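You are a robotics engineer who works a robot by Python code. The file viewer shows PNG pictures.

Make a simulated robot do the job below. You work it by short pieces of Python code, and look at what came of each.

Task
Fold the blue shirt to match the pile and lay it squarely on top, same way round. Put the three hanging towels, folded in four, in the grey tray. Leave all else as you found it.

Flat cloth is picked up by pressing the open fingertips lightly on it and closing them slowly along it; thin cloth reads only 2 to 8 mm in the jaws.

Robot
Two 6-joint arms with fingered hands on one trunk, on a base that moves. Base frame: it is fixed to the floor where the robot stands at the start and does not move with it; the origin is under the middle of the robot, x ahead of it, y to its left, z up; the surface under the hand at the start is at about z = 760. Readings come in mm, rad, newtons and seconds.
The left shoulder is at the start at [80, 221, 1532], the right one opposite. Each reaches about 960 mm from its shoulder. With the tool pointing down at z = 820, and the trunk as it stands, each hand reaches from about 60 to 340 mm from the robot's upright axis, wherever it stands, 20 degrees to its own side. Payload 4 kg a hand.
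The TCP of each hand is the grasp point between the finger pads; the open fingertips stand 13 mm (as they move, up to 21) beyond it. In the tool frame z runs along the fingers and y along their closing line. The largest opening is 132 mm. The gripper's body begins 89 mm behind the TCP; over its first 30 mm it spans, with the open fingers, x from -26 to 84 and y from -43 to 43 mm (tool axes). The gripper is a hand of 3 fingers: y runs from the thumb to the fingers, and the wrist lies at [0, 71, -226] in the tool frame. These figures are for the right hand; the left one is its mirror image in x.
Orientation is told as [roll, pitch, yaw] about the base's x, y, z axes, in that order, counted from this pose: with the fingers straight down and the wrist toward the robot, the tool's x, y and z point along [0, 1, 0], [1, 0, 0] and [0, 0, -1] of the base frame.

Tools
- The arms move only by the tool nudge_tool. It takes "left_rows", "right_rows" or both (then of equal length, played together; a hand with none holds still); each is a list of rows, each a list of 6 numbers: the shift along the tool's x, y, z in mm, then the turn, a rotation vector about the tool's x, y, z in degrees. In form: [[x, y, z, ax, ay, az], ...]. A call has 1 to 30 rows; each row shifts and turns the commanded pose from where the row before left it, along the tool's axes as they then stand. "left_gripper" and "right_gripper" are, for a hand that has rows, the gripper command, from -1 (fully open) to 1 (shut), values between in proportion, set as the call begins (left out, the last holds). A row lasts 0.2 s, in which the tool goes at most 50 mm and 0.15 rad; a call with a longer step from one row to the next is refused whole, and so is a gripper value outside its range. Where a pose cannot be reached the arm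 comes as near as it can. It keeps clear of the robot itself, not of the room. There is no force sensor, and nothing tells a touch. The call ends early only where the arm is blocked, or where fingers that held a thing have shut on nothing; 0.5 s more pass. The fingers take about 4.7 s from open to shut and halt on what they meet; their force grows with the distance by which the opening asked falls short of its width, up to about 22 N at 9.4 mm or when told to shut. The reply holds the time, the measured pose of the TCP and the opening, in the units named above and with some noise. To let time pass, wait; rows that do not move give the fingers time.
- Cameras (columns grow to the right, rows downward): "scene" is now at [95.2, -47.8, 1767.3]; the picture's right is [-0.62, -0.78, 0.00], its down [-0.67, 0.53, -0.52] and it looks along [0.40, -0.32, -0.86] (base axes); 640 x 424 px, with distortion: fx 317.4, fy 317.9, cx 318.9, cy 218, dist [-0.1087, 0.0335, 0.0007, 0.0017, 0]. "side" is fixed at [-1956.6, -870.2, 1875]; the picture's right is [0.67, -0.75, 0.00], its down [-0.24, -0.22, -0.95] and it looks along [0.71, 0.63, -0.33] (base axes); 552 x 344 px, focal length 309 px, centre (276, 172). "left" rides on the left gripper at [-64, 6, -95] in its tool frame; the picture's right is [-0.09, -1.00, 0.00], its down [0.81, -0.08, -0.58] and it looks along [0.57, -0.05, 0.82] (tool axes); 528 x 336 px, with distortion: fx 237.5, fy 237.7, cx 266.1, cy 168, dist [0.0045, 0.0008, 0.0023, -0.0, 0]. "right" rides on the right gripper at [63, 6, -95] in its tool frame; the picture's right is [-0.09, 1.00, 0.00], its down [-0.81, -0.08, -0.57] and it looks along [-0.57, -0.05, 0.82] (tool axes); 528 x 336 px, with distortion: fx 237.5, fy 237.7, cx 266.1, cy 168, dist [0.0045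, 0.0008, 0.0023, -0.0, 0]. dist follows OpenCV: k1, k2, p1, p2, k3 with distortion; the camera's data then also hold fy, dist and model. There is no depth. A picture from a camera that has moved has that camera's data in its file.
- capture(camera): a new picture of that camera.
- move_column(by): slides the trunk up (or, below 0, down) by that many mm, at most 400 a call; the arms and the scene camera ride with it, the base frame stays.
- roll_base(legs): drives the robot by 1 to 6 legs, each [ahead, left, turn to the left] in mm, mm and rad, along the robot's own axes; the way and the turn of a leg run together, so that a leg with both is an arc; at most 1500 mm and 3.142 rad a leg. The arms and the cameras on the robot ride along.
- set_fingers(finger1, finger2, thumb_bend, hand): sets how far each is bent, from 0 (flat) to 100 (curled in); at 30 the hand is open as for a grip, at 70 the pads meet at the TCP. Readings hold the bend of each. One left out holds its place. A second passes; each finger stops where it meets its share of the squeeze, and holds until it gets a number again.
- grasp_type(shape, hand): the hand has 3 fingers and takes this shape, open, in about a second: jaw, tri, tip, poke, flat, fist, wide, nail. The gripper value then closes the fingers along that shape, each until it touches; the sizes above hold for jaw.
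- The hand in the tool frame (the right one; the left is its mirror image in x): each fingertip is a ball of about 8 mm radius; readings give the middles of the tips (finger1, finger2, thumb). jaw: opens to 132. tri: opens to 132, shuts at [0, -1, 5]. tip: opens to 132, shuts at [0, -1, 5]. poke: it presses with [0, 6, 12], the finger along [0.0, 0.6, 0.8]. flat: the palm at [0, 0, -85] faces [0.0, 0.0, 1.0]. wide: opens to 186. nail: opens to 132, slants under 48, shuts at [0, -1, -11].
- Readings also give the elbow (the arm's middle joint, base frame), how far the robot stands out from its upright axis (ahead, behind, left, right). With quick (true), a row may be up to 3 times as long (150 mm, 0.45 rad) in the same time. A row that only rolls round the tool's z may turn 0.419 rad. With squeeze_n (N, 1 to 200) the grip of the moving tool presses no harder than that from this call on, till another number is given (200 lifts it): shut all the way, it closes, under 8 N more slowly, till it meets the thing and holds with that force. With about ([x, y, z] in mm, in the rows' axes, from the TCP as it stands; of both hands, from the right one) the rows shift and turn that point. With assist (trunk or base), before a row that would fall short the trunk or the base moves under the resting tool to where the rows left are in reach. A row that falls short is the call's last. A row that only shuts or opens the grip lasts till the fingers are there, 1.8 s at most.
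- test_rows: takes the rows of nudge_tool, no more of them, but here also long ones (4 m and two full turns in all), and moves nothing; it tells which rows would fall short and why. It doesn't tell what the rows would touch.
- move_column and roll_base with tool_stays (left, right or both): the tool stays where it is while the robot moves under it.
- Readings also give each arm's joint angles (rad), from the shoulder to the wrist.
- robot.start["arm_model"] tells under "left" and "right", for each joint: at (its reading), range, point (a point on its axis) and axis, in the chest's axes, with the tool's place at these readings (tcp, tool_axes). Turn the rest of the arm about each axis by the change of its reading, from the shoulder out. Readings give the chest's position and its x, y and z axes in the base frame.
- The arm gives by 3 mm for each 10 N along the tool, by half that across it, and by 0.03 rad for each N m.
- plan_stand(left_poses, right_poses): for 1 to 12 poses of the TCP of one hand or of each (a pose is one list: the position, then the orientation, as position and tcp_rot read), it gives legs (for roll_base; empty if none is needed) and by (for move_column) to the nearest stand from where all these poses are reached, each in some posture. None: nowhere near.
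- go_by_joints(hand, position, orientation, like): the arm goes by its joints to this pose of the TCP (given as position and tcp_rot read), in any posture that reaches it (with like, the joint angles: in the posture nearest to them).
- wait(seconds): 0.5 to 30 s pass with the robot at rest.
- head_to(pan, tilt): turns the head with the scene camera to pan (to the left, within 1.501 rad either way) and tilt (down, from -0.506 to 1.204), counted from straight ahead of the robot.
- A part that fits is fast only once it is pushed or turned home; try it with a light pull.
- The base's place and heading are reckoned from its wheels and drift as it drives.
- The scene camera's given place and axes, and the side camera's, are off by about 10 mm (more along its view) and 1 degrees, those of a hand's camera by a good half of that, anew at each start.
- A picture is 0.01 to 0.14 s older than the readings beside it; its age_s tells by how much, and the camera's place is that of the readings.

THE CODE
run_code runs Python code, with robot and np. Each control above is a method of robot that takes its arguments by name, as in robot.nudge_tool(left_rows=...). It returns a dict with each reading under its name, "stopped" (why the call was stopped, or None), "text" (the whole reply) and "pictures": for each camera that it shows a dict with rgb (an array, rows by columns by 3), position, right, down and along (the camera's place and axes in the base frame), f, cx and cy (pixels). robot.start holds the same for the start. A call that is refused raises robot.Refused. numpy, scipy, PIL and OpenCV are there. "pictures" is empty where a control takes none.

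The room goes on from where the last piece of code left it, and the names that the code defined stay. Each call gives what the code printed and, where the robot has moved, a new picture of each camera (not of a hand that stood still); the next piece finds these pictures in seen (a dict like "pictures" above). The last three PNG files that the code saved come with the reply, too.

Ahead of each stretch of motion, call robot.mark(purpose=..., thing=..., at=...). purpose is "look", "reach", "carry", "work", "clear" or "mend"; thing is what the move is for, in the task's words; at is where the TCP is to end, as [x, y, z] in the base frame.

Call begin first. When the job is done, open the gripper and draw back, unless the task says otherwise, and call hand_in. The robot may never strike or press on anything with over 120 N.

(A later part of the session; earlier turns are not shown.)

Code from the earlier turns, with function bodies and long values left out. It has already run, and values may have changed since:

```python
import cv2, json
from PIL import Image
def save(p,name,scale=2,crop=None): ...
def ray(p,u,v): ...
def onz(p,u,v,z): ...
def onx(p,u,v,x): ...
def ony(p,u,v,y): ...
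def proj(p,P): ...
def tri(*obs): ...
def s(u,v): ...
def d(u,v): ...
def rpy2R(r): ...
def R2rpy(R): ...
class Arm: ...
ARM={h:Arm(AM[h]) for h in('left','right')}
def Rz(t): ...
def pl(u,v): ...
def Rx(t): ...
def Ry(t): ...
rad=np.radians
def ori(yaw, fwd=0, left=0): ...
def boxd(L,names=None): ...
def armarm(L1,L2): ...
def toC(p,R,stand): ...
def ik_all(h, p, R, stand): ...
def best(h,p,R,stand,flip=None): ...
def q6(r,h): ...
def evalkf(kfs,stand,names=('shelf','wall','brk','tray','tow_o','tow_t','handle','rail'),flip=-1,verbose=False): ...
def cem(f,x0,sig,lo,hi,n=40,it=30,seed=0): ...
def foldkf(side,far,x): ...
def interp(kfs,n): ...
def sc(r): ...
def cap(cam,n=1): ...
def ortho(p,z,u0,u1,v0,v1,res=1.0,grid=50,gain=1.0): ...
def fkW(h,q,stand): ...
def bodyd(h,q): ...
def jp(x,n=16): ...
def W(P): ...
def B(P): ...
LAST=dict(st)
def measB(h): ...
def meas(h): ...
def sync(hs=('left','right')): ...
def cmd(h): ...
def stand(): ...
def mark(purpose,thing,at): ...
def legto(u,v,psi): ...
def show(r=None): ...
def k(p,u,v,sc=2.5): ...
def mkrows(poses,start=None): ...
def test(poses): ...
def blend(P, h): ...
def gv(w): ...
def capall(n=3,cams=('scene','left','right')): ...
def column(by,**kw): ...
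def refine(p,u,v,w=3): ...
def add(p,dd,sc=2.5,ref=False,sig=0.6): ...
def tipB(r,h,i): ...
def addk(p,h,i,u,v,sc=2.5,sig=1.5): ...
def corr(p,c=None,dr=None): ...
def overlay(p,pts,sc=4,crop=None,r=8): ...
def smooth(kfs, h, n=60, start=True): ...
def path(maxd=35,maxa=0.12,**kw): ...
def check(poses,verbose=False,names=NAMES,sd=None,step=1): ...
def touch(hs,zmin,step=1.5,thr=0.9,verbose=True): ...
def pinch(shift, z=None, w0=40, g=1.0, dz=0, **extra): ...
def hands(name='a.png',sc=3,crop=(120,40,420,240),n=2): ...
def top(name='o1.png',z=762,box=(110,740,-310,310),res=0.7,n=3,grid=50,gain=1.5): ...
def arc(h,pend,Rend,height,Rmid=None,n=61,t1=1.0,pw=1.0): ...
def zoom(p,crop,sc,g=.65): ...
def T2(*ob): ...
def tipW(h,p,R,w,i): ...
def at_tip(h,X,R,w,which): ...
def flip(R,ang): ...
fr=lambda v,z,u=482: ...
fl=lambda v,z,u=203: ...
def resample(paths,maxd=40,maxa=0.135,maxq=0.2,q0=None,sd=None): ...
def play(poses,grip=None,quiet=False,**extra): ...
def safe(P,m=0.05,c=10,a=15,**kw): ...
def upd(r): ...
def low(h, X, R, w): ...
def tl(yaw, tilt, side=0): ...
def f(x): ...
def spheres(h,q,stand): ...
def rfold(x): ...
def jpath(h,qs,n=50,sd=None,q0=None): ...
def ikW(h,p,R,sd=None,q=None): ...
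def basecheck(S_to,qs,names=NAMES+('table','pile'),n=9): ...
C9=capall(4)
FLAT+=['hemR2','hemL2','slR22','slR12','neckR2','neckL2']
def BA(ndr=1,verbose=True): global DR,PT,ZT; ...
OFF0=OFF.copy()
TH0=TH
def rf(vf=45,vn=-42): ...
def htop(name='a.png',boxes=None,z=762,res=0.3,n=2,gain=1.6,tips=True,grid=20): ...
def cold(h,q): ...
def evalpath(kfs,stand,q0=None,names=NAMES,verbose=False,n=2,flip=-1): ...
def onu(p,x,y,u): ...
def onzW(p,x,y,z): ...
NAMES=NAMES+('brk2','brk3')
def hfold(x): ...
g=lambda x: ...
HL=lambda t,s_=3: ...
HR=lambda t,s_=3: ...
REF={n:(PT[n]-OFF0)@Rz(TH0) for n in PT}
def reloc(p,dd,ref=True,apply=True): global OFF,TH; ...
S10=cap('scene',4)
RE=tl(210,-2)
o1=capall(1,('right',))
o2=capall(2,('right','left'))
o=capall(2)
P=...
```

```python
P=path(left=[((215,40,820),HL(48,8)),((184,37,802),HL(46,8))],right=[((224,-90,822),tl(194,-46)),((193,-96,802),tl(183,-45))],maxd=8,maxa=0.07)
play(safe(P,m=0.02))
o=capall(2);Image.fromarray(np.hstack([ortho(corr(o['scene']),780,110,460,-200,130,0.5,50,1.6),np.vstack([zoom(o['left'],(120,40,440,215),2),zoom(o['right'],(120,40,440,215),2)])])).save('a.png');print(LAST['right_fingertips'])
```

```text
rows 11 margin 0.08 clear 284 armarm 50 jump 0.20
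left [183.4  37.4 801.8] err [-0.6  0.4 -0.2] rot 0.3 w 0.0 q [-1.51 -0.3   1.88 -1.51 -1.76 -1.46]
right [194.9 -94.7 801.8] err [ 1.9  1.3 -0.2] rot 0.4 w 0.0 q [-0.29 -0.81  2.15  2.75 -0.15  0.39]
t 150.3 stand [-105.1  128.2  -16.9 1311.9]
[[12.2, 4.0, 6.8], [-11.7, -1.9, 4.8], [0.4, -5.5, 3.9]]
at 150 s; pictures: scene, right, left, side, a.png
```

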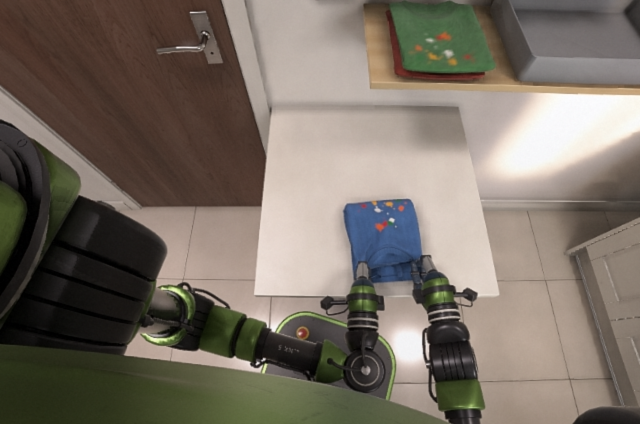

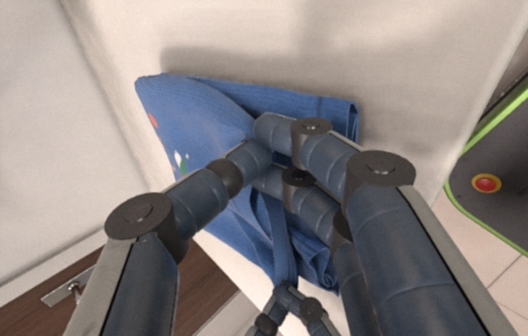

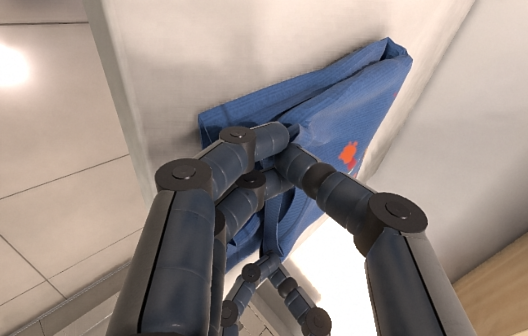

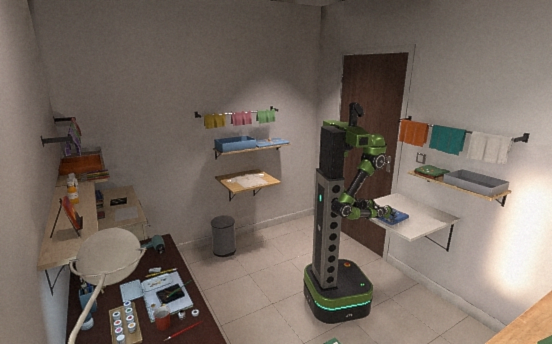

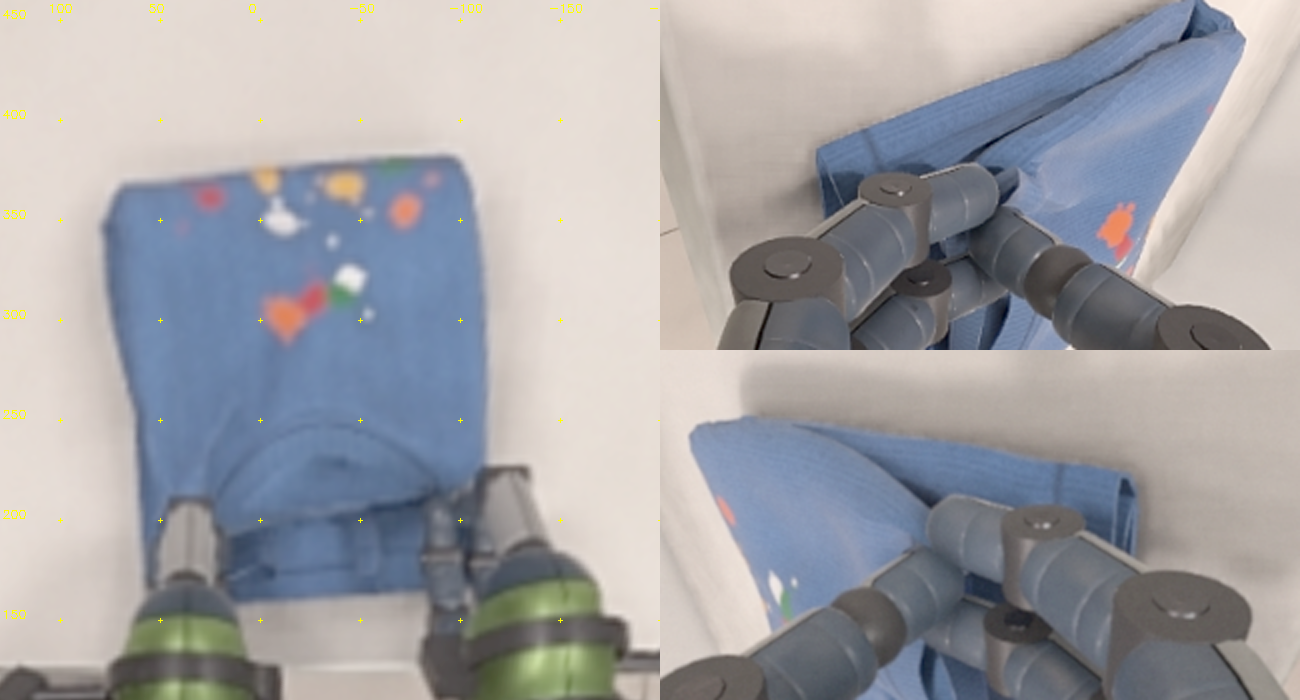

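```python
P=path(left=[((175,37,799),HL(42,8))],right=[((178,-97,799),tl(186,-38))],maxd=6,maxa=0.07)
safe(P,m=0.02);Qe=dict(evalpath.Q)
a,Rl=P['left'][-1];b,Rr=P['right'][-1]
P2={'left':[(a-Rl[:,1]*9*(i+1)/4,Rl) for i in range(4)],'right':[(b-Rr[:,1]*9*(i+1)/4,Rr) for i in range(4)]}
a=P2['left'][-1][0];b=P2['right'][-1][0]
P3=resample({'left':smooth([(a,Rl),(a+[-22,2,5],HL(36,8)),(a+[-35,20,45],HL(18,6)),(a+[-20,90,90],HL(5,0))],'left',start=False),
 'right':smooth([(b,Rr),(b+[-22,-2,5],tl(187,-31)),(b+[-35,-20,45],tl(190,-15)),(b+[-20,-80,90],tl(195,-5))],'right',start=False)},maxd=20,q0=Qe)
PP={h:P[h]+P2[h]+P3[h] for h in P};check(PP,True,step=4)
```

```text
rows 7 margin 0.26 clear 345 armarm 53 jump 0.30
l [183  37 802] [-1.5 -0.3  1.9 -1.5 -1.8 -1.5] m0.26 shelf 353 | r [191 -96 802] [-0.3 -0.8  2.2  2.4 -0.2  0.7] m0.34 shelf 345 | aa 53
l [179  37 800] [-1.5 -0.3  1.9 -1.5 -1.7 -1.5] m0.26 shelf 356 | r [184 -97 800] [-0.2 -0.8  2.2  1.7 -0.2  1.4] m0.33 shelf 349 | aa 69
l [178  37 802] [-1.5 -0.3  1.9 -1.4 -1.7 -1.5] m0.27 shelf 354 | r [182 -97 802] [-0.2 -0.8  2.2  1.3 -0.2  1.8] m0.34 shelf 348 | aa 71
l [162  39 809] [-1.5 -0.3  2.  -1.4 -1.8 -1.5] m0.25 shelf 359 | r [166 -98 808] [-0.1 -0.8  2.3  0.9 -0.4  2.2] m0.26 shelf 351 | aa 74
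l [147  63 856] [-1.3 -0.4  2.3 -1.  -1.8 -1.9] m0.22 shelf 326 | r [ 150 -121  856] [ 0.  -0.7  2.5  0.4 -1.   2.6] m0.03 shelf 318 | aa 111
l [162 127 895] [-1.1 -0.4  2.6 -0.8 -1.8 -2.2] m-0.01 shelf 294 | r [ 165 -176  895] [ 0.2 -0.4  2.6  0.5 -1.6  2.5] m0.01 shelf 279 | aa 183
rows 21 margin -0.01 clear 279 armarm 53 jump 0.70
at 150 s; pictures: none, as the robot has not moved
```

```python
play(P,quiet=True)
mark('clear','blue shirt',(165,110,850))
a=P2['left'][-1][0];b=P2['right'][-1][0]
P3=resample({'left':smooth([(a,Rl),(a+[-22,2,5],HL(36,8)),(a+[-28,25,35],HL(18,6)),(a+[0,80,50],ori(190,2))],'left',start=False),
 'right':smooth([(b,Rr),(b+[-22,-2,5],tl(187,-31)),(b+[-28,-25,35],tl(192,-15)),(b+[0,-90,50],tl(205,-2))],'right',start=False)},maxd=20,q0=Qe)
PP={h:P2[h]+P3[h] for h in P}
play(safe(PP,m=0.03),grip={'left':gv(20),'right':gv(20)})
o=capall(3);Image.fromarray(np.hstack([ortho(corr(o['scene']),780,110,460,-200,130,0.5,50,1.6),np.vstack([zoom(o['left'],(200,100,520,275),2),zoom(o['right'],(20,100,340,275),2)])])).save('a.png')
```

```text
rows 14 margin 0.08 clear 265 armarm 70 jump 0.18
left [182.  117.3 854.5] err [ 0.3 -0.  -0.5] rot 0.3 w 20.5 q [-0.96 -0.36  2.43 -0.76 -1.84 -2.  ]
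right [ 186.6 -185.8  854.4] err [ 1.6  0.5 -0.1] rot 0.1 w 18.5 q [ 0.2  -0.31  2.4   0.57 -1.59  2.37]
t 156.8 stand [-104.5  128.4  -16.9 1312. ]
at 157 s; pictures: scene, right, left, side, a.png
```

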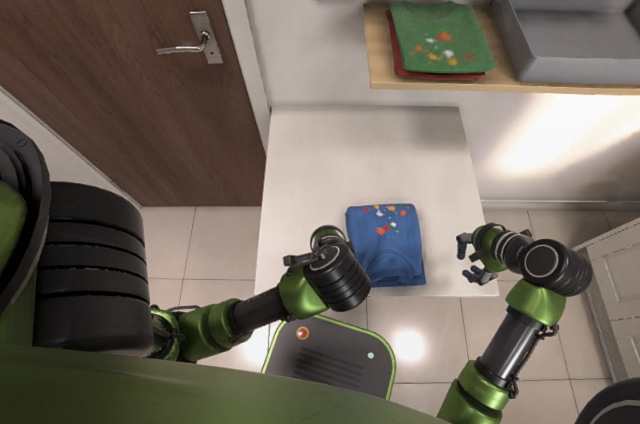

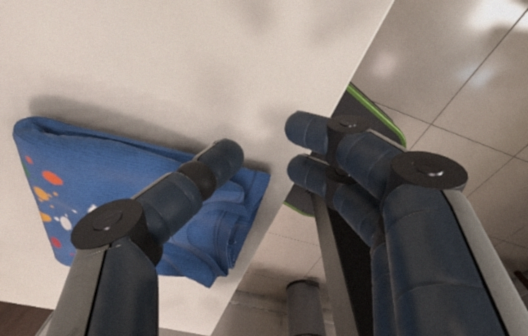

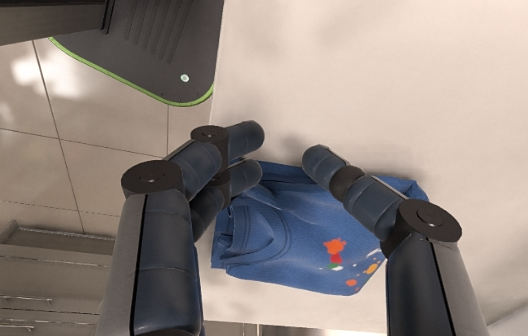

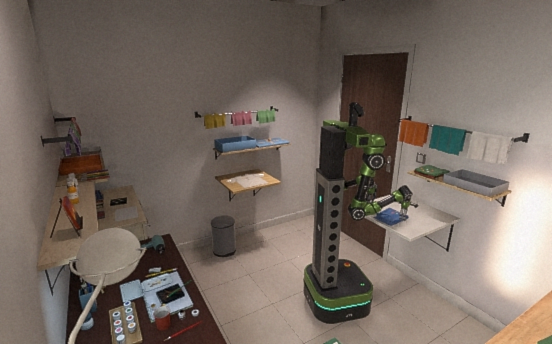

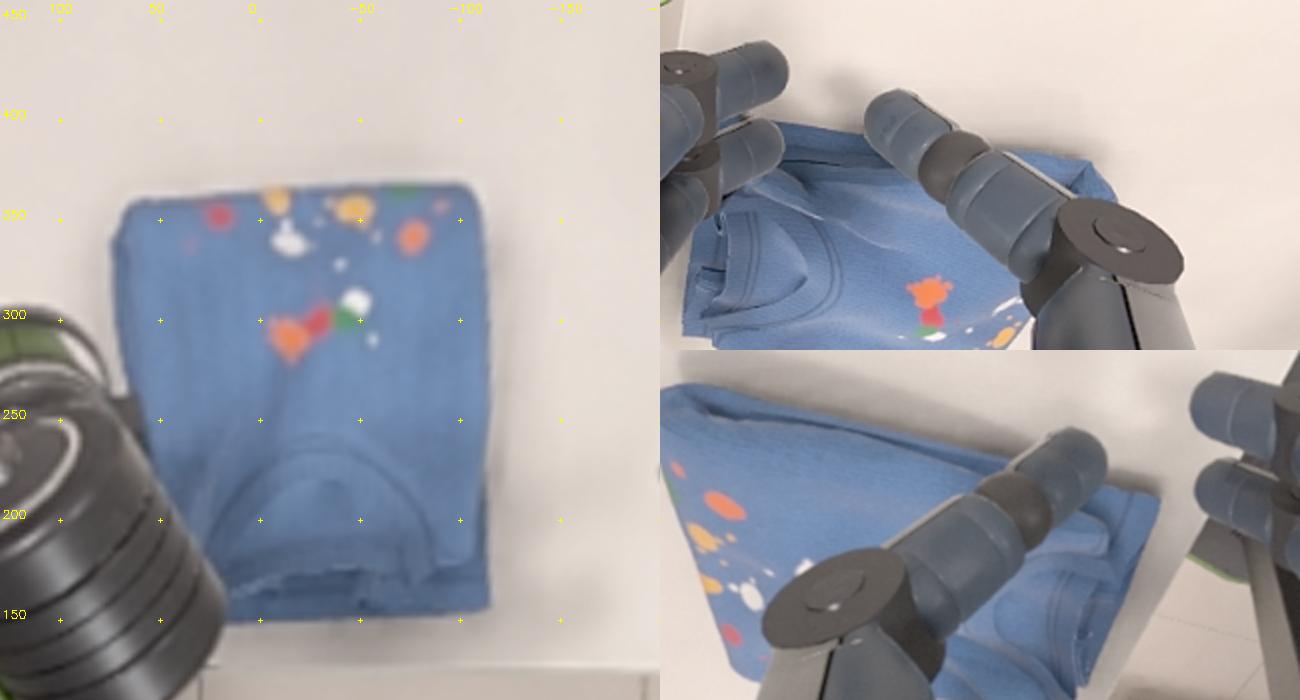

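```python
def spin(y0,c0=(259,-24),c1=(197,-24),n=41,dy=179.5,z=783):
    out=[]
    for t in np.linspace(0,1,n):
        s_=np.clip((t-0.6)/0.4,0,1);s_=s_*s_*(3-2*s_);c=np.array(c0)+(np.array(c1)-c0)*s_+np.array([6,0])*np.sin(np.pi*t)
        out.append(((*c,z),ori(y0+dy*t)))
    return out
sd=stand()
for zc in(1440,1480,1520,1560):
  print(zc,[(y0,np.round(evalpath([{'left':k_} for k_ in spin(y0,n=13)],sd[:3]+(zc,),n=1)[0],2)) for y0 in(-145,-125,-90)],[(y0,np.round(evalpath([{'right':k_} for k_ in spin(y0,n=13)],sd[:3]+(zc,),n=1)[0],2)) for y0 in(-145,-125,-90)])
def hz(h,u,v,z,tilt,splay=22): return ((u,v,z),tl((-splay if h=='left' else splay),tilt))
def pick(v0=-24): return [{h:hz(h,u,v0+sg*62,z,t) for h,sg in(('left',1),('right',-1))} for u,z,t in((50,780,70),(113,775,70),(150,880,80),(200,1010,90))]
def place(v0=-97): return [{h:hz(h,u,v0+sg*62,z,t) for h,sg in(('left',1),('right',-1))} for u,z,t in((350,1330,95),(620,1310,95),(560,1230,85),(490,1160,65),(400,1170,65))]
NM=tuple(n for n in NAMES if not n.startswith('tow'))
for u0 in(-350,-420,-500): print('pick',u0,[(zc,np.round(evalpath(pick(),(u0,-24,0,zc),names=NM)[:3],2).tolist()) for zc in(1100,1200,1300)])
for u0 in(-150,-80,0): print('place',u0,[(zc,np.round(evalpath(place(),(u0,-97,0,zc),names=NM)[:3],2).tolist()) for zc in(1400,1500,1585)])
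```

```text
1440 [(-145, np.float64(-0.12)), (-125, np.float64(-0.12)), (-90, np.float64(-0.12))] [(-145, np.float64(-0.2)), (-125, np.float64(-0.19)), (-90, np.float64(-0.17))]
1480 [(-145, np.float64(0.03)), (-125, np.float64(0.03)), (-90, np.float64(0.03))] [(-145, np.float64(-0.08)), (-125, np.float64(-0.06)), (-90, np.float64(-0.04))]
1520 [(-145, np.float64(0.22)), (-125, np.float64(0.22)), (-90, np.float64(0.21))] [(-145, np.float64(0.05)), (-125, np.float64(0.07)), (-90, np.float64(0.11))]
1560 [(-145, np.int64(-9)), (-125, np.int64(-9)), (-90, np.int64(-9))] [(-145, np.float64(0.2)), (-125, np.float64(0.23)), (-90, np.float64(0.28))]
pick -350 [(1100, [-0.09, 278.97, 33.29]), (1200, [0.07, 278.97, 33.29]), (1300, [0.23, 278.97, 33.29])]
pick -420 [(1100, [0.06, 278.97, 33.29]), (1200, [0.27, 278.98, 33.29]), (1300, [0.41, 278.97, 33.29])]
pick -500 [(1100, [0.23, 278.97, 33.29]), (1200, [0.45, 278.98, 33.29]), (1300, [0.59, 278.98, 33.29])]
place -150 [(1400, [-0.2, 39.96, 30.32]), (1500, [-0.08, 39.97, 30.33]), (1585, [0.07, 39.97, 30.33])]
place -80 [(1400, [-0.35, 39.96, 30.32]), (1500, [-0.24, 39.97, 30.32]), (1585, [-0.06, 39.97, 30.33])]
place 0 [(1400, [-0.54, 39.96, 30.32]), (1500, [-0.37, 39.97, 30.32]), (1585, [-0.16, 39.98, 30.32])]
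at 157 s; pictures: none, as the robot has not moved
```

```python
mark('reach','blue shirt, turn it round',(259,-24,785))
column(1508-LAST['chest position'][2])
y0=-128
qR=np.array([0.15,-0.25,1.95,0.0,-1.3,0.0])
Pl=smooth([((240,10,900),ori(y0-10)),((259,-24,835),ori(y0)),((259,-24,812),ori(y0))],'left')
P=resample({'left':Pl,'right':jpath('right',[qR],n=60)},maxd=35,maxa=0.14)
print(P['right'][-1][0])
play(safe(P,m=0.03),grip={'left':gv(112),'right':gv(70)})
S11=top('o1.png',z=775,box=(110,460,-200,130),res=0.5)
play({'left':[((259,-24,z),ori(y0)) for z in(806,800,795,791,788)]},quiet=True)
touch(['left'],778,step=2,thr=1.0)
```

```text
left [ 182.7  117.  1049.4] err [0. 0. 0.] rot 0.0 w 20.5 q [-0.96 -0.36  2.43 -0.76 -1.84 -2.  ]
right [ 187.1 -185.4 1049.9] err [0. 0. 0.] rot 0.0 w 18.5 q [ 0.2  -0.31  2.4   0.57 -1.58  2.37]
t 159.7 stand [-104.2  128.4  -16.9 1507.8]
[ 317.4  -301.43  978.  ]
rows 18 margin 0.17 clear 155 armarm 64 jump 0.14
left [258.1 -23.8 813.6] err [-0.9  0.2  1.6] rot 0.2 w 112.2 q [-0.85  0.18  1.19 -0.61 -1.71 -1.07]
right [ 316.7 -301.6  978.9] err [-0.7 -0.2  0.9] rot 0.2 w 68.9 q [ 0.14 -0.26  1.97  0.   -1.3   0.  ]
t 164.8 stand [-103.5  127.2  -16.9 1507.8]
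left cmd 786.0 meas 788.2 e 0.6 tipdz [0. 0. 0.] dy [0. 0. 0.] 112.2
left cmd 784.0 meas 786.4 e 0.8 tipdz [ 0.   0.  -0.5] dy [ 0.   0.  -0.8] 112.2
left cmd 782.0 meas 783.9 e 0.3 tipdz [ 0.   0.  -0.5] dy [ 0.   0.  -0.8] 111.8
left cmd 780.0 meas 782.5 e 0.9 tipdz [ 0.   0.  -0.5] dy [ 0.   0.  -0.8] 112.2
left cmd 778.0 meas 781.3 e 1.7 tipdz [ 1.4  0.  -1.8] dy [ 1.   0.  -1.5] 111.1
at 170 s; pictures: scene, right, left, side, o1.png
```

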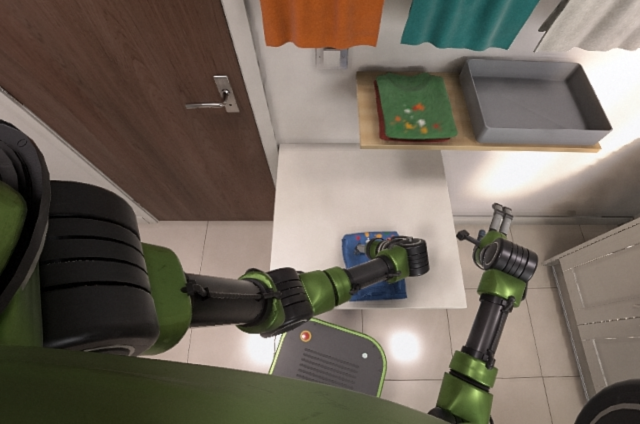

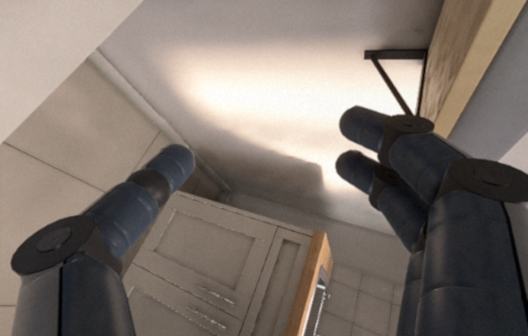

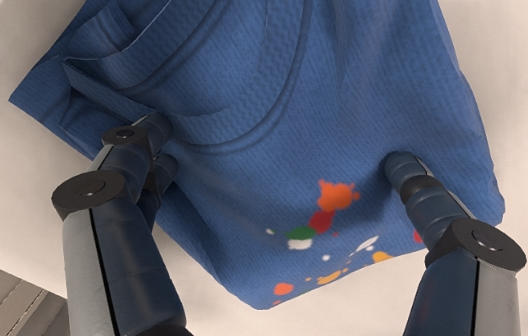

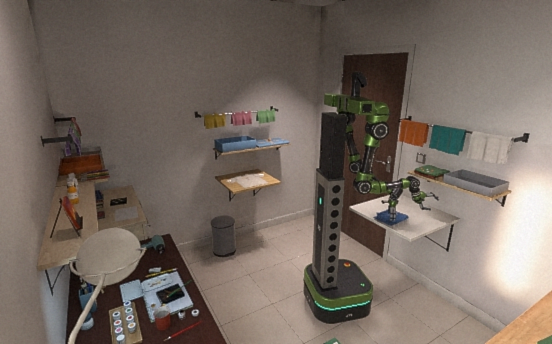

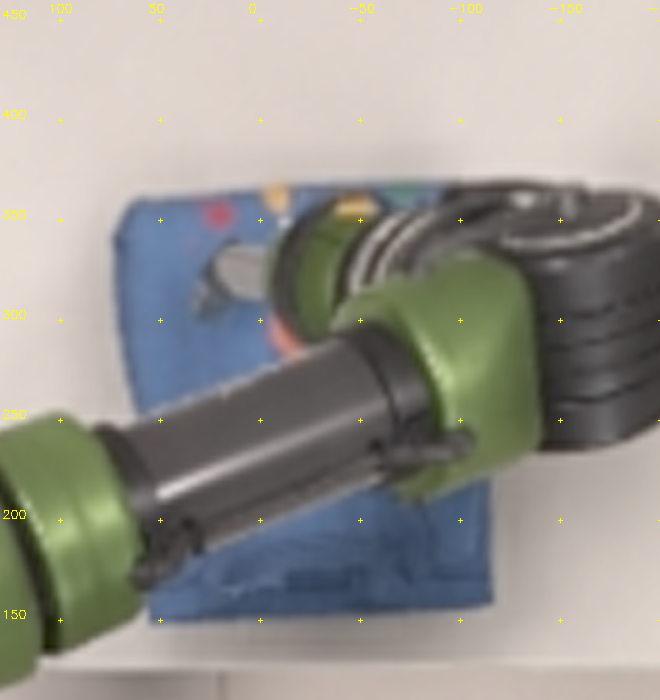

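```python
mark('work','blue shirt, turn it round',(197,-24,780))
SP=spin(y0,n=49,z=779)
oa=capall(1,('left',))
play(safe({'left':SP[1:13]},m=0.03))
ob=capall(1,('left',))
Image.fromarray(np.hstack([zoom(oa['left'],(0,0,528,336),1.3,.7),zoom(ob['left'],(0,0,528,336),1.3,.7)])).save('a.png')
```

```text
rows 12 margin 0.20 clear 142 armarm 37 jump 0.06
left [261.5 -24.2 781.7] err [-1.8 -0.2  2.7] rot 0.2 w 112.0 q [-0.76  0.36  0.84 -0.26 -1.84 -0.38]
right [ 316.6 -302.1  978.9] err [-0.8 -0.7  0.9] rot 0.2 w 68.9 q [ 0.15 -0.26  1.97  0.   -1.3   0.  ]
t 173.2 stand [-103.3  126.9  -16.9 1507.8]
at 173 s; pictures: scene, left, side, a.png
```

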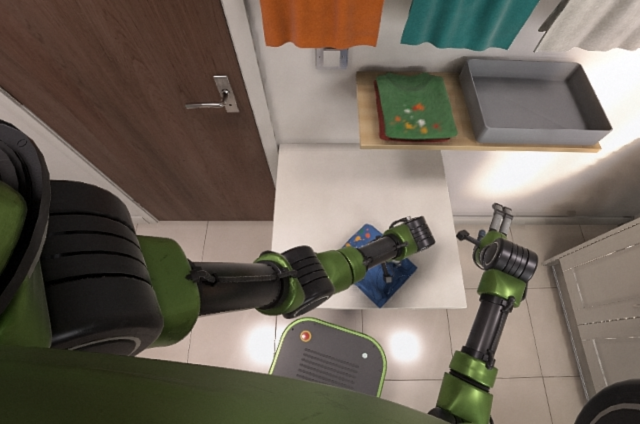

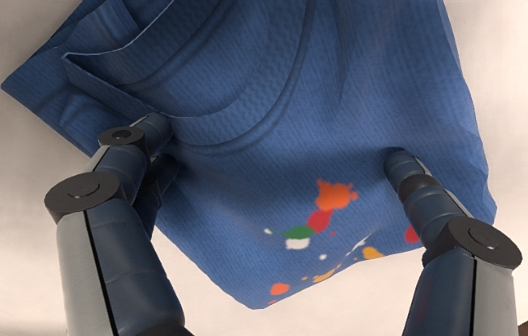

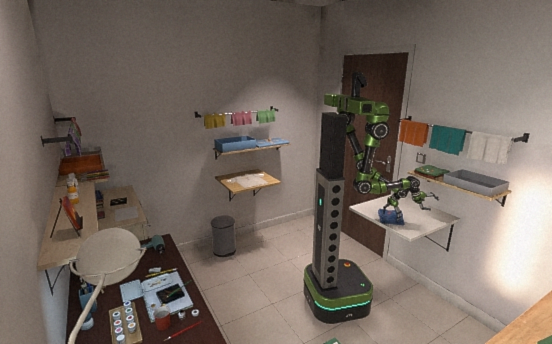

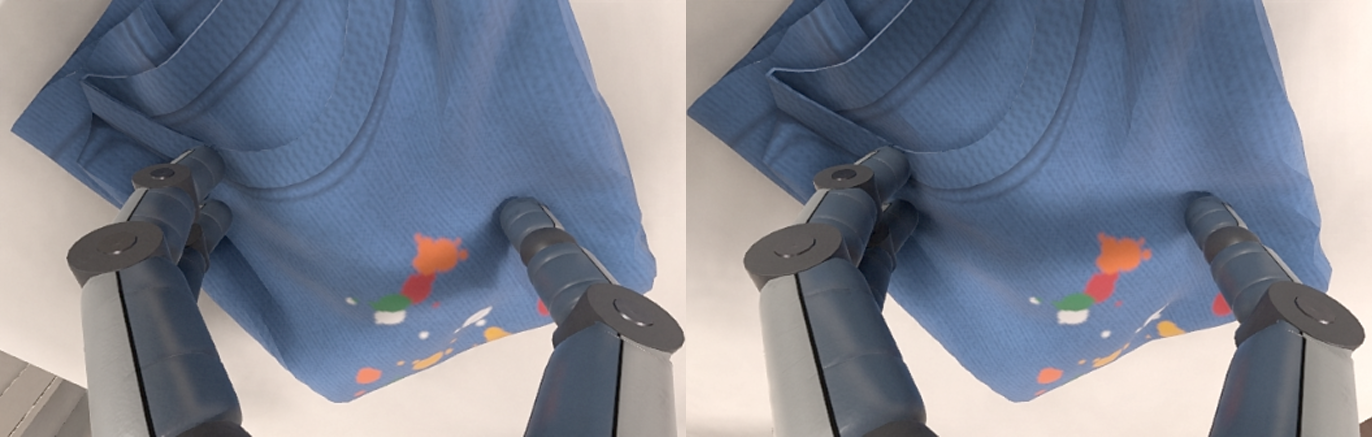

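```python
play(safe({'left':SP[13:]},m=0.03))
o=capall(2,('scene','left'))
Image.fromarray(np.hstack([ortho(corr(o['scene']),778,60,360,-170,130,0.45,50,1.6),ortho(corr(o['left']),778,60,360,-170,130,0.45,50,1.6)])).save('a.png')
```

```text
rows 36 margin 0.17 clear 96 armarm 37 jump 0.07
left [195.5 -24.7 781.6] err [-1.5 -0.7  2.6] rot 0.1 w 111.1 q [-0.66 -0.02  1.34  0.73 -1.19  1.61]
right [ 317.  -301.9  978.9] err [-0.4 -0.4  0.9] rot 0.2 w 68.9 q [ 0.15 -0.26  1.97  0.   -1.3   0.  ]
t 181.7 stand [-103.6  127.6  -16.9 1507.8]
at 182 s; pictures: scene, left, side, a.png
```

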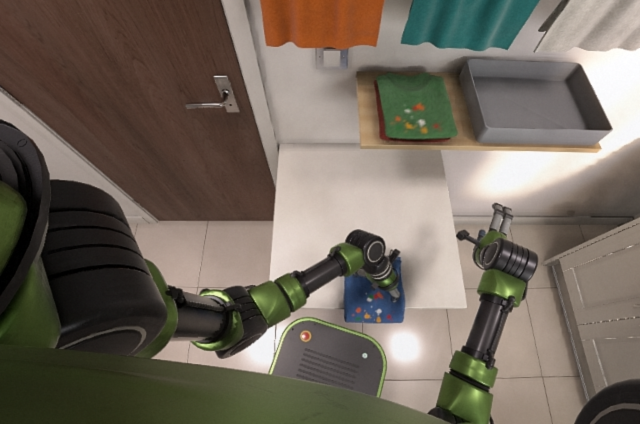

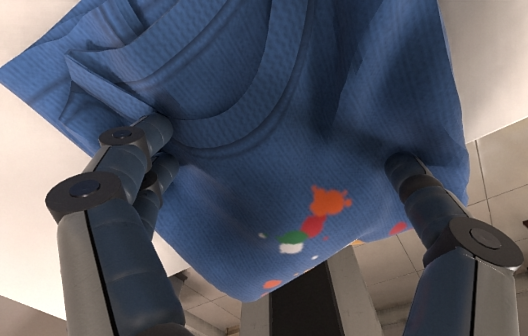

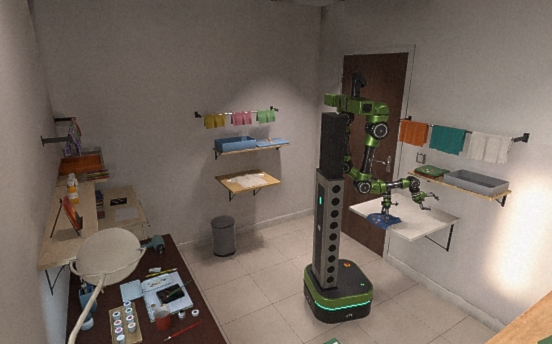

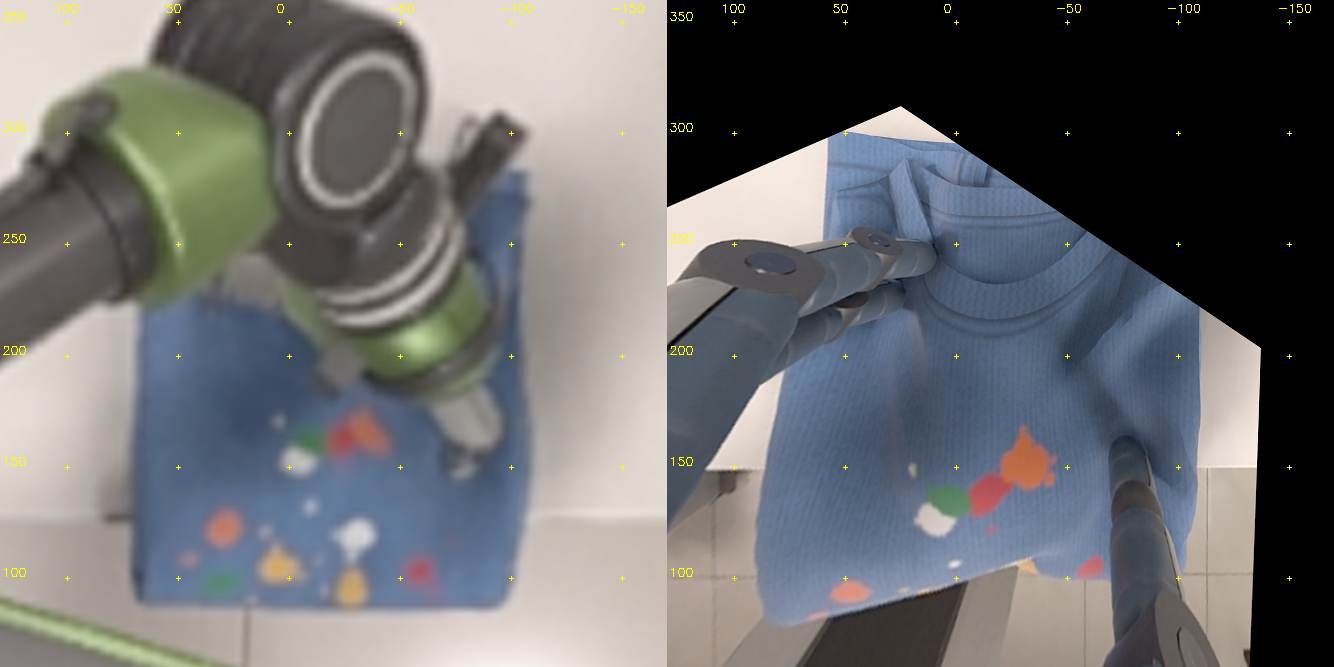

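```python
mark('clear','blue shirt',(200,150,900))
qL=np.array([0.0,-0.25,1.95,0.0,-1.3,0.0])
q1=ikW('left',cmd('left')[0]+[0,0,70],cmd('left')[1],q=q6(LAST,'left'))
P=resample({'left':jpath('left',[q1,(q1+qL)/2+[0,0,0.1,0,0,0],qL],n=60)},maxd=35,maxa=0.14)
print([p.round() for p,R in P['left'][:4]],P['left'][-1][0])
play(safe(P,m=0.03),grip={'left':gv(70)})
S12=top('o1.png',z=778,box=(60,360,-170,130),res=0.4,n=4)
for u0 in(-250,-300,-350,-400):
  print(u0,'pick',[(zc,np.round(evalpath(pick(-20),(u0,-60,0,zc),names=NM)[0],2).item()) for zc in(1250,1330,1400,1450)],'place',[(zc,np.round(evalpath(place(),(u0,-60,0,zc),names=NM)[0],2).item()) for zc in(1450,1520,1585)])
```

```text
[array([189., -21., 810.]), array([197., -23., 842.]), array([222., -25., 861.]), array([252., -21., 873.])] [471.17 184.04 977.6 ]
rows 16 margin 0.43 clear 80 armarm 117 jump 0.14
left [469.3 185.4 978.5] err [-1.9  1.4  0.9] rot 0.1 w 69.5 q [ 0.01 -0.27  1.97  0.   -1.3  -0.01]
right [ 316.9 -301.4  979.2] err [-0.5  0.1  1.2] rot 0.1 w 68.9 q [ 0.15 -0.26  1.97  0.   -1.3   0.  ]
t 185.9 stand [-103.6  128.3  -16.9 1507.8]
-250 pick [(1250, -0.12), (1330, 0.07), (1400, 0.26), (1450, 0.41)] place [(1450, 0.05), (1520, 0.2), (1585, 0.3)]
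-300 pick [(1250, -0.0), (1330, 0.16), (1400, 0.34), (1450, 0.37)] place [(1450, 0.11), (1520, 0.29), (1585, 0.44)]
-350 pick [(1250, 0.12), (1330, 0.27), (1400, 0.37), (1450, 0.37)] place [(1450, 0.19), (1520, 0.26), (1585, -9)]
-400 pick [(1250, 0.25), (1330, 0.4), (1400, 0.41), (1450, 0.42)] place [(1450, -9), (1520, -9), (1585, -9)]
at 186 s; pictures: scene, left, side, o1.png
```

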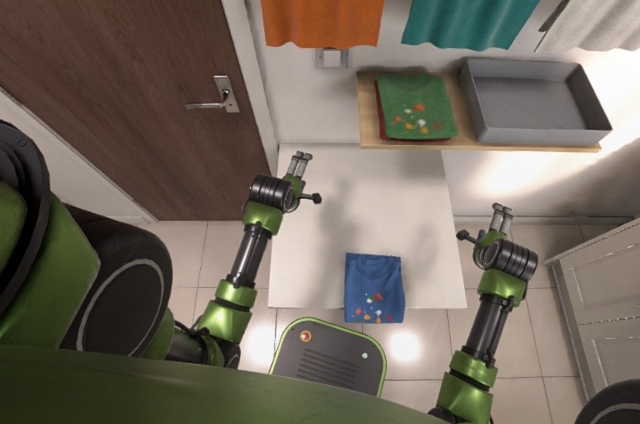

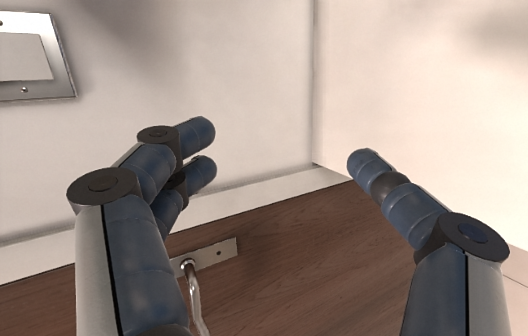

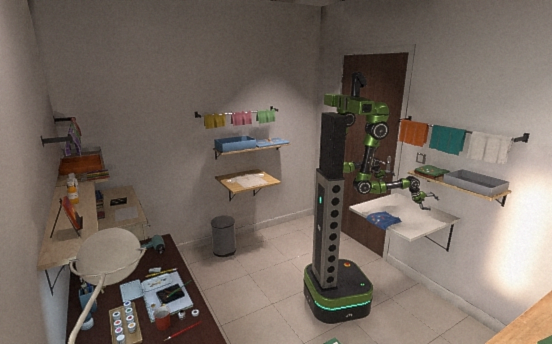

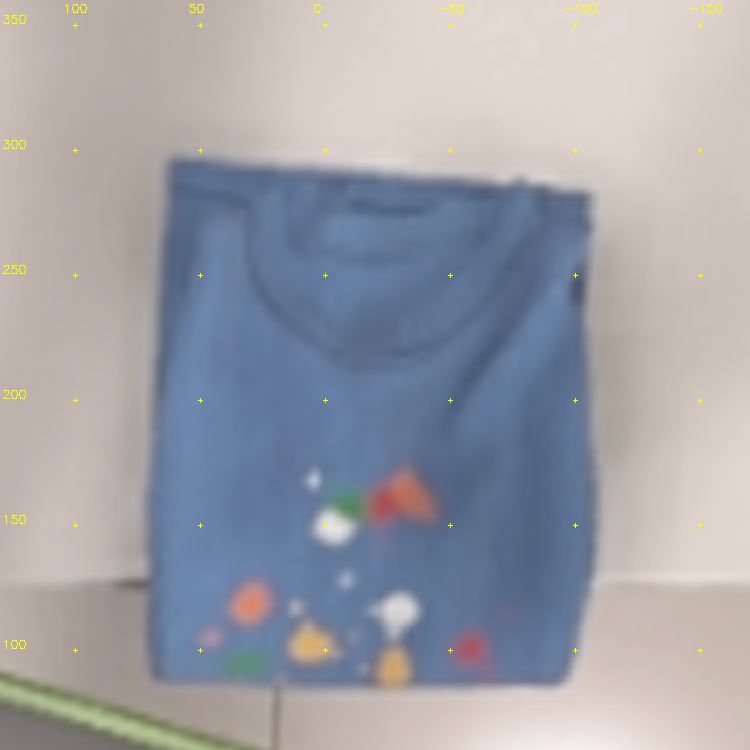

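```python
print(np.round(evalpath(pick(-15),(-290,-60,0,1508),names=NM)[:3],2),np.round(evalpath(place(),(-290,-60,0,1508),names=NM)[:3],2))
basecheck((-290,-60,0,1508),{h:q6(LAST,h) for h in ARM},n=4)
mark('reach','blue shirt, folded',(108,47,768))
r=upd(robot.roll_base(legs=[legto(-290,-60,0)]));sync();show(r)
r=upd(robot.head_to(pan=0.0,tilt=0.9))
S13=cap('scene',4);S13['cam']='scene'
def autoreloc(p,names,w=4,apply=True):
    q=corr(p);g=cv2.cvtColor(p['rgb'],cv2.COLOR_RGB2GRAY).astype(np.float32);dd={}
    for n in names:
        u,v=proj(q,B(REF[n]))[0];c=cv2.cornerSubPix(g,np.array([[[u,v]]],np.float32),(w,w),(-1,-1),(3,40,0.01))[0,0];dd[n]=(float(c[0]),float(c[1]));print(n,np.round((u,v),1),np.round(c,1))
    return dd
dd=autoreloc(S13,['tabFL','tabFR','shFL','tabBL'])
save(S13,'a.png',3,(180,40,500,340))
```

```text
[  0.36 278.97  33.28] [ 0.25 39.96 30.33]
[([-104, 128, -17], 'shelf', 139), ([-171, 73, -11], 'shelf', 165), ([-233, 10, -6], 'table', 191), ([-289, -58, 0], 'table', 191)]
left [242.3 166.  976.4] err [0. 0. 0.] rot 0.0 w 69.5 q [ 0.01 -0.27  1.97  0.   -1.3  -0.  ]
right [ 235.8 -343.8  978.9] err [0. 0. 0.] rot 0.0 w 68.9 q [ 0.15 -0.26  1.97  0.   -1.3   0.  ]
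t 188.0 stand [-289.4  -51.9   -0.3 1507.8]
tabFL [212.9 337.8] [212.9 337.8]
tabFR [404.8 338.3] [407.3 341.5]
shFL [292.8 183.6] [292.3 187.1]
tabBL [240.8 196.2] [240.8 196.2]
at 189 s; pictures: scene, right, left, side, a.png
```

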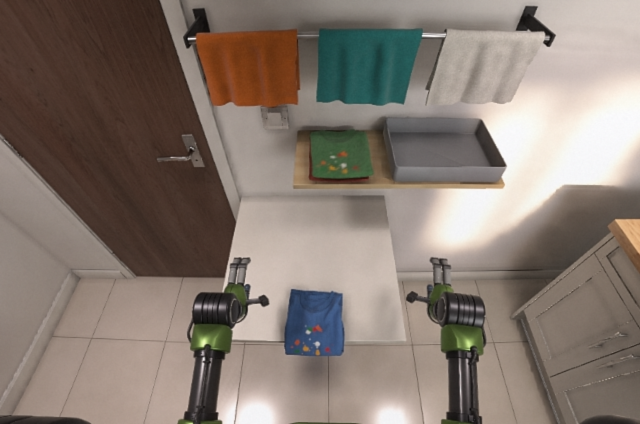

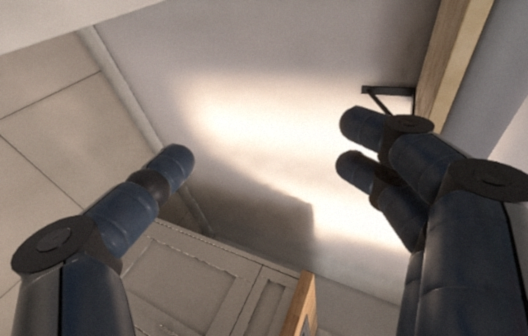

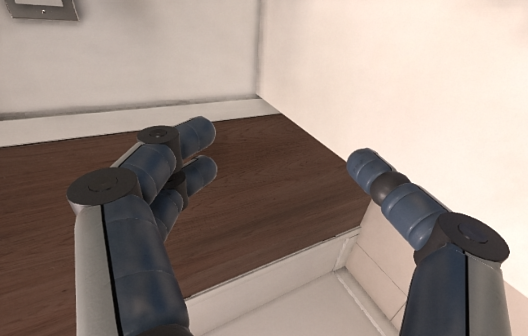

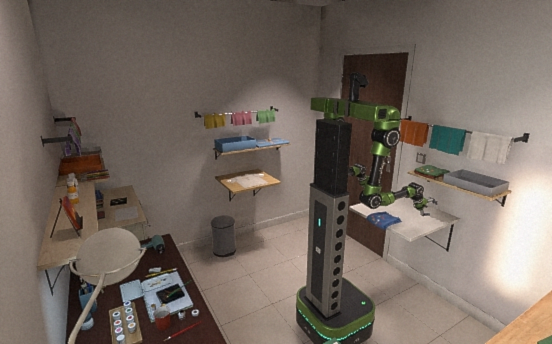

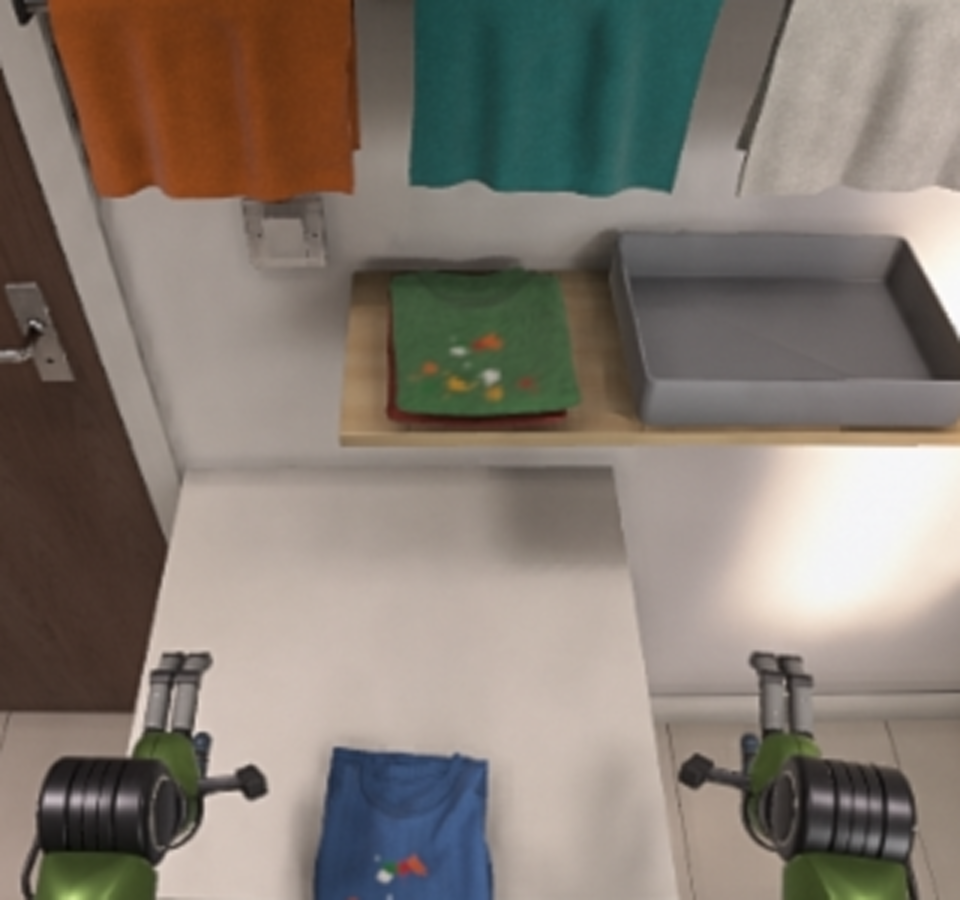

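```python
S10['drift']=2;S13['drift']=3
add(S10,dict(tabFL=(265,305),tabFR=(475,305),tabBL=(277,135),shFL=(363,132),white=(428,107),orange=(403,103),trayFL=(494,110),trayBL=(476,42),trayBR=(598,45),trayFR=(631,113)),1,False,1.0)
c3=lambda x,y:((x+.5)/3-.5+180,(y+.5)/3-.5+40)
add(S13,{n:c3(*a) for n,a in dict(tabBL=(184,470),tabBR=(612,466),shFL=(342,433),shBL=(354,272),white=(491,376),white2=(459,350),orange=(429,368),red=(527,383),trayFL=(652,379),trayBL=(617,234),trayBR=(902,236),tealBL=(411,186),tealBR=(671,192),orBR=(353,192),orBRb=(359,148),orBL=(101,196)).items()},1,False,0.6)
add(S13,dict(tabFR=(406.5,340.5),tealTL=(319,29),orTR=(297,30),trayFR=(506,167)),1,False,0.9)
add(C9['scene'],dict(trayBR=(478,10),trayFR=(535,72)),1,False,1.0)
BA(4,verbose=False)
REF={n:(PT[n]-OFF0)@Rz(TH0) for n in PT}
dr=DR[3];Z=Rz(rad(dr[2]));TH=TH0-rad(dr[2]);OFF=Z.T@(OFF0-np.r_[dr[:2],0])
print({n:REF[n].round().astype(int).tolist() for n in REF if n not in FLAT},np.round(stand(),1))
cs=corr(S13)
Image.fromarray(np.hstack([ortho(cs,1127,430,750,-260,60,0.5,50,1.4),ortho(cs,778,50,370,-180,140,0.5,50,1.4)])).save('a.png')
```

```text
cost 87.3971784932144 359 zt 760.2712286881309 drift [[-1.19 -4.26 -0.17]
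 [-3.57 -5.42  0.02]
 [-1.89 -2.44 -0.17]
 [ 1.99 -4.05  0.05]]
{'scene': array([-2.39, -0.09, 10.29, -0.11, -1.28,  0.06]), 'left': array([ -7.01,   0.93, -10.75,   0.07,  -0.52,   0.49]), 'right': array([ 0.14,  2.55,  0.32, -0.2 ,  0.49, -0.14])}
  res scene trayBL [ 0.51 -1.7 ]
  res scene hemR [-1.85  0.19]
  res scene shBL [-1.74  0.87]
  res scene tealBR [-0.12  1.66]
  res scene orBR [-0.02  1.79]
  res scene trayBL [0.69 1.51]
  res scene neckL2 [ 0.18 -1.62]
  res scene shFL [ 1.39 -0.76]
  res scene trayFL [1.56 1.02]
  res scene trayBR [-1.95  0.22]
  res scene trayBR [ 1.72 -0.41]
tips [-0.8 -1.3 -0.9  2.3  1.7  0.   0.3 -0.4  1.   0.4 -1.3  1.6  1.4 -0.6  1.8 -0.2]
{'orBL': [591, 247, 1282], 'orBR': [589, 20, 1278], 'orBRb': [618, 14, 1304], 'orTR': [601, 8, 1466], 'orange': [520, -49, 1129], 'red': [500, -140, 1128], 'shBL': [726, 37, 1093], 'shFL': [471, 37, 1090], 'tabBL': [725, 300, 760], 'tabBR': [727, -301, 760], 'tabFL': [131, 298, 760], 'tabFR': [131, -299, 760], 'tealBL': [593, -32, 1281], 'tealBR': [591, -266, 1277], 'tealTL': [599, -43, 1466], 'trayBL': [705, -248, 1153], 'trayBR': [699, -556, 1159], 'trayFL': [492, -252, 1140], 'trayFR': [486, -566, 1146], 'white': [513, -106, 1125], 'white2': [547, -76, 1128]} [-288.3  -52.8   -0.3 1507.8]
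at 189 s; pictures: a.png
```

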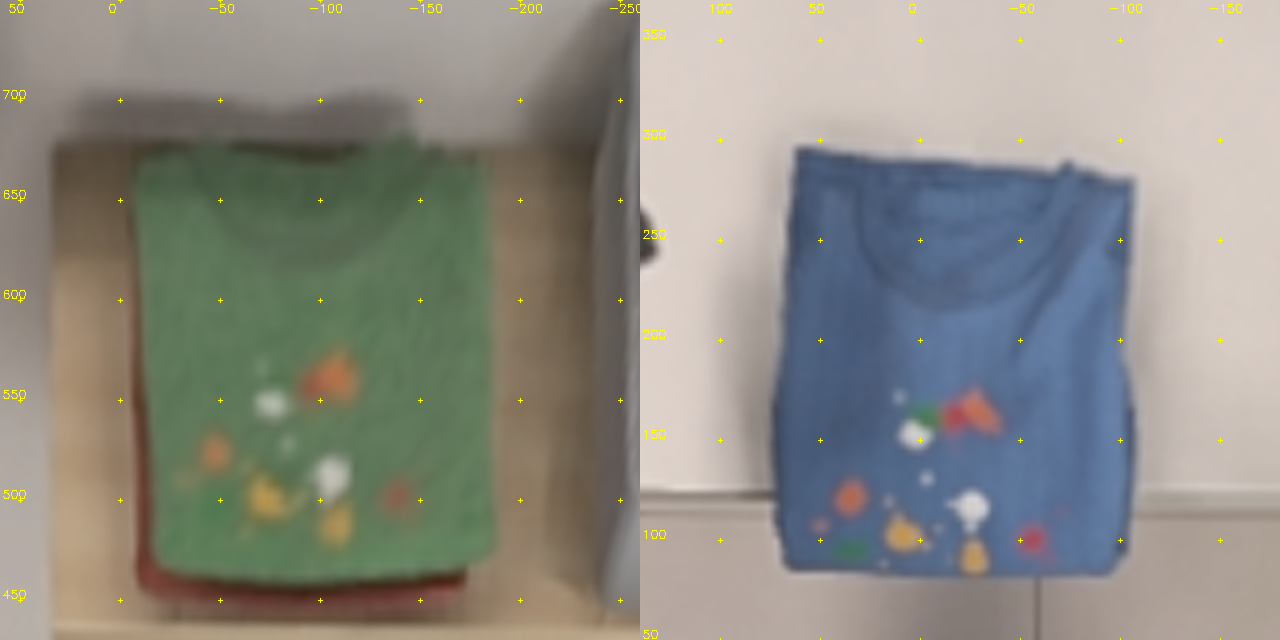

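```python
def hp(h,u,v,z,tilt,splay=22): return ((u,v,z),tl((-splay if h=='left' else splay),tilt))
P=path(left=[hp('left',130,120,900,60,12),hp('left',40,72,800,68),hp('left',70,60,772,70)],right=[hp('right',130,-200,900,60,10),hp('right',40,-103,800,68),hp('right',70,-91,772,70)],maxd=35)
play(safe(P,names=NAMES+('table',)))
o=capall(3)
Image.fromarray(np.hstack([zoom(o['left'],(120,0,420,300),2.3,.6),zoom(o['right'],(110,0,410,300),2.3,.55)])).save('a.png')
```

```text
rows 12 margin 0.26 clear 69 armarm 60 jump 0.19
left [ 68.2  57.9 773.3] err [-1.8 -2.1  1.3] rot 0.3 w 69.5 q [-0.36 -0.47  1.38  0.   -0.39 -0.01]
right [ 68.2 -93.3 772.6] err [-1.8 -2.3  0.6] rot 0.3 w 68.9 q [-0.82 -0.38  1.33 -0.44 -0.51  0.77]
t 192.8 stand [-289.6  -52.8   -0.3 1507.8]
at 193 s; pictures: scene, right, left, side, a.png
```

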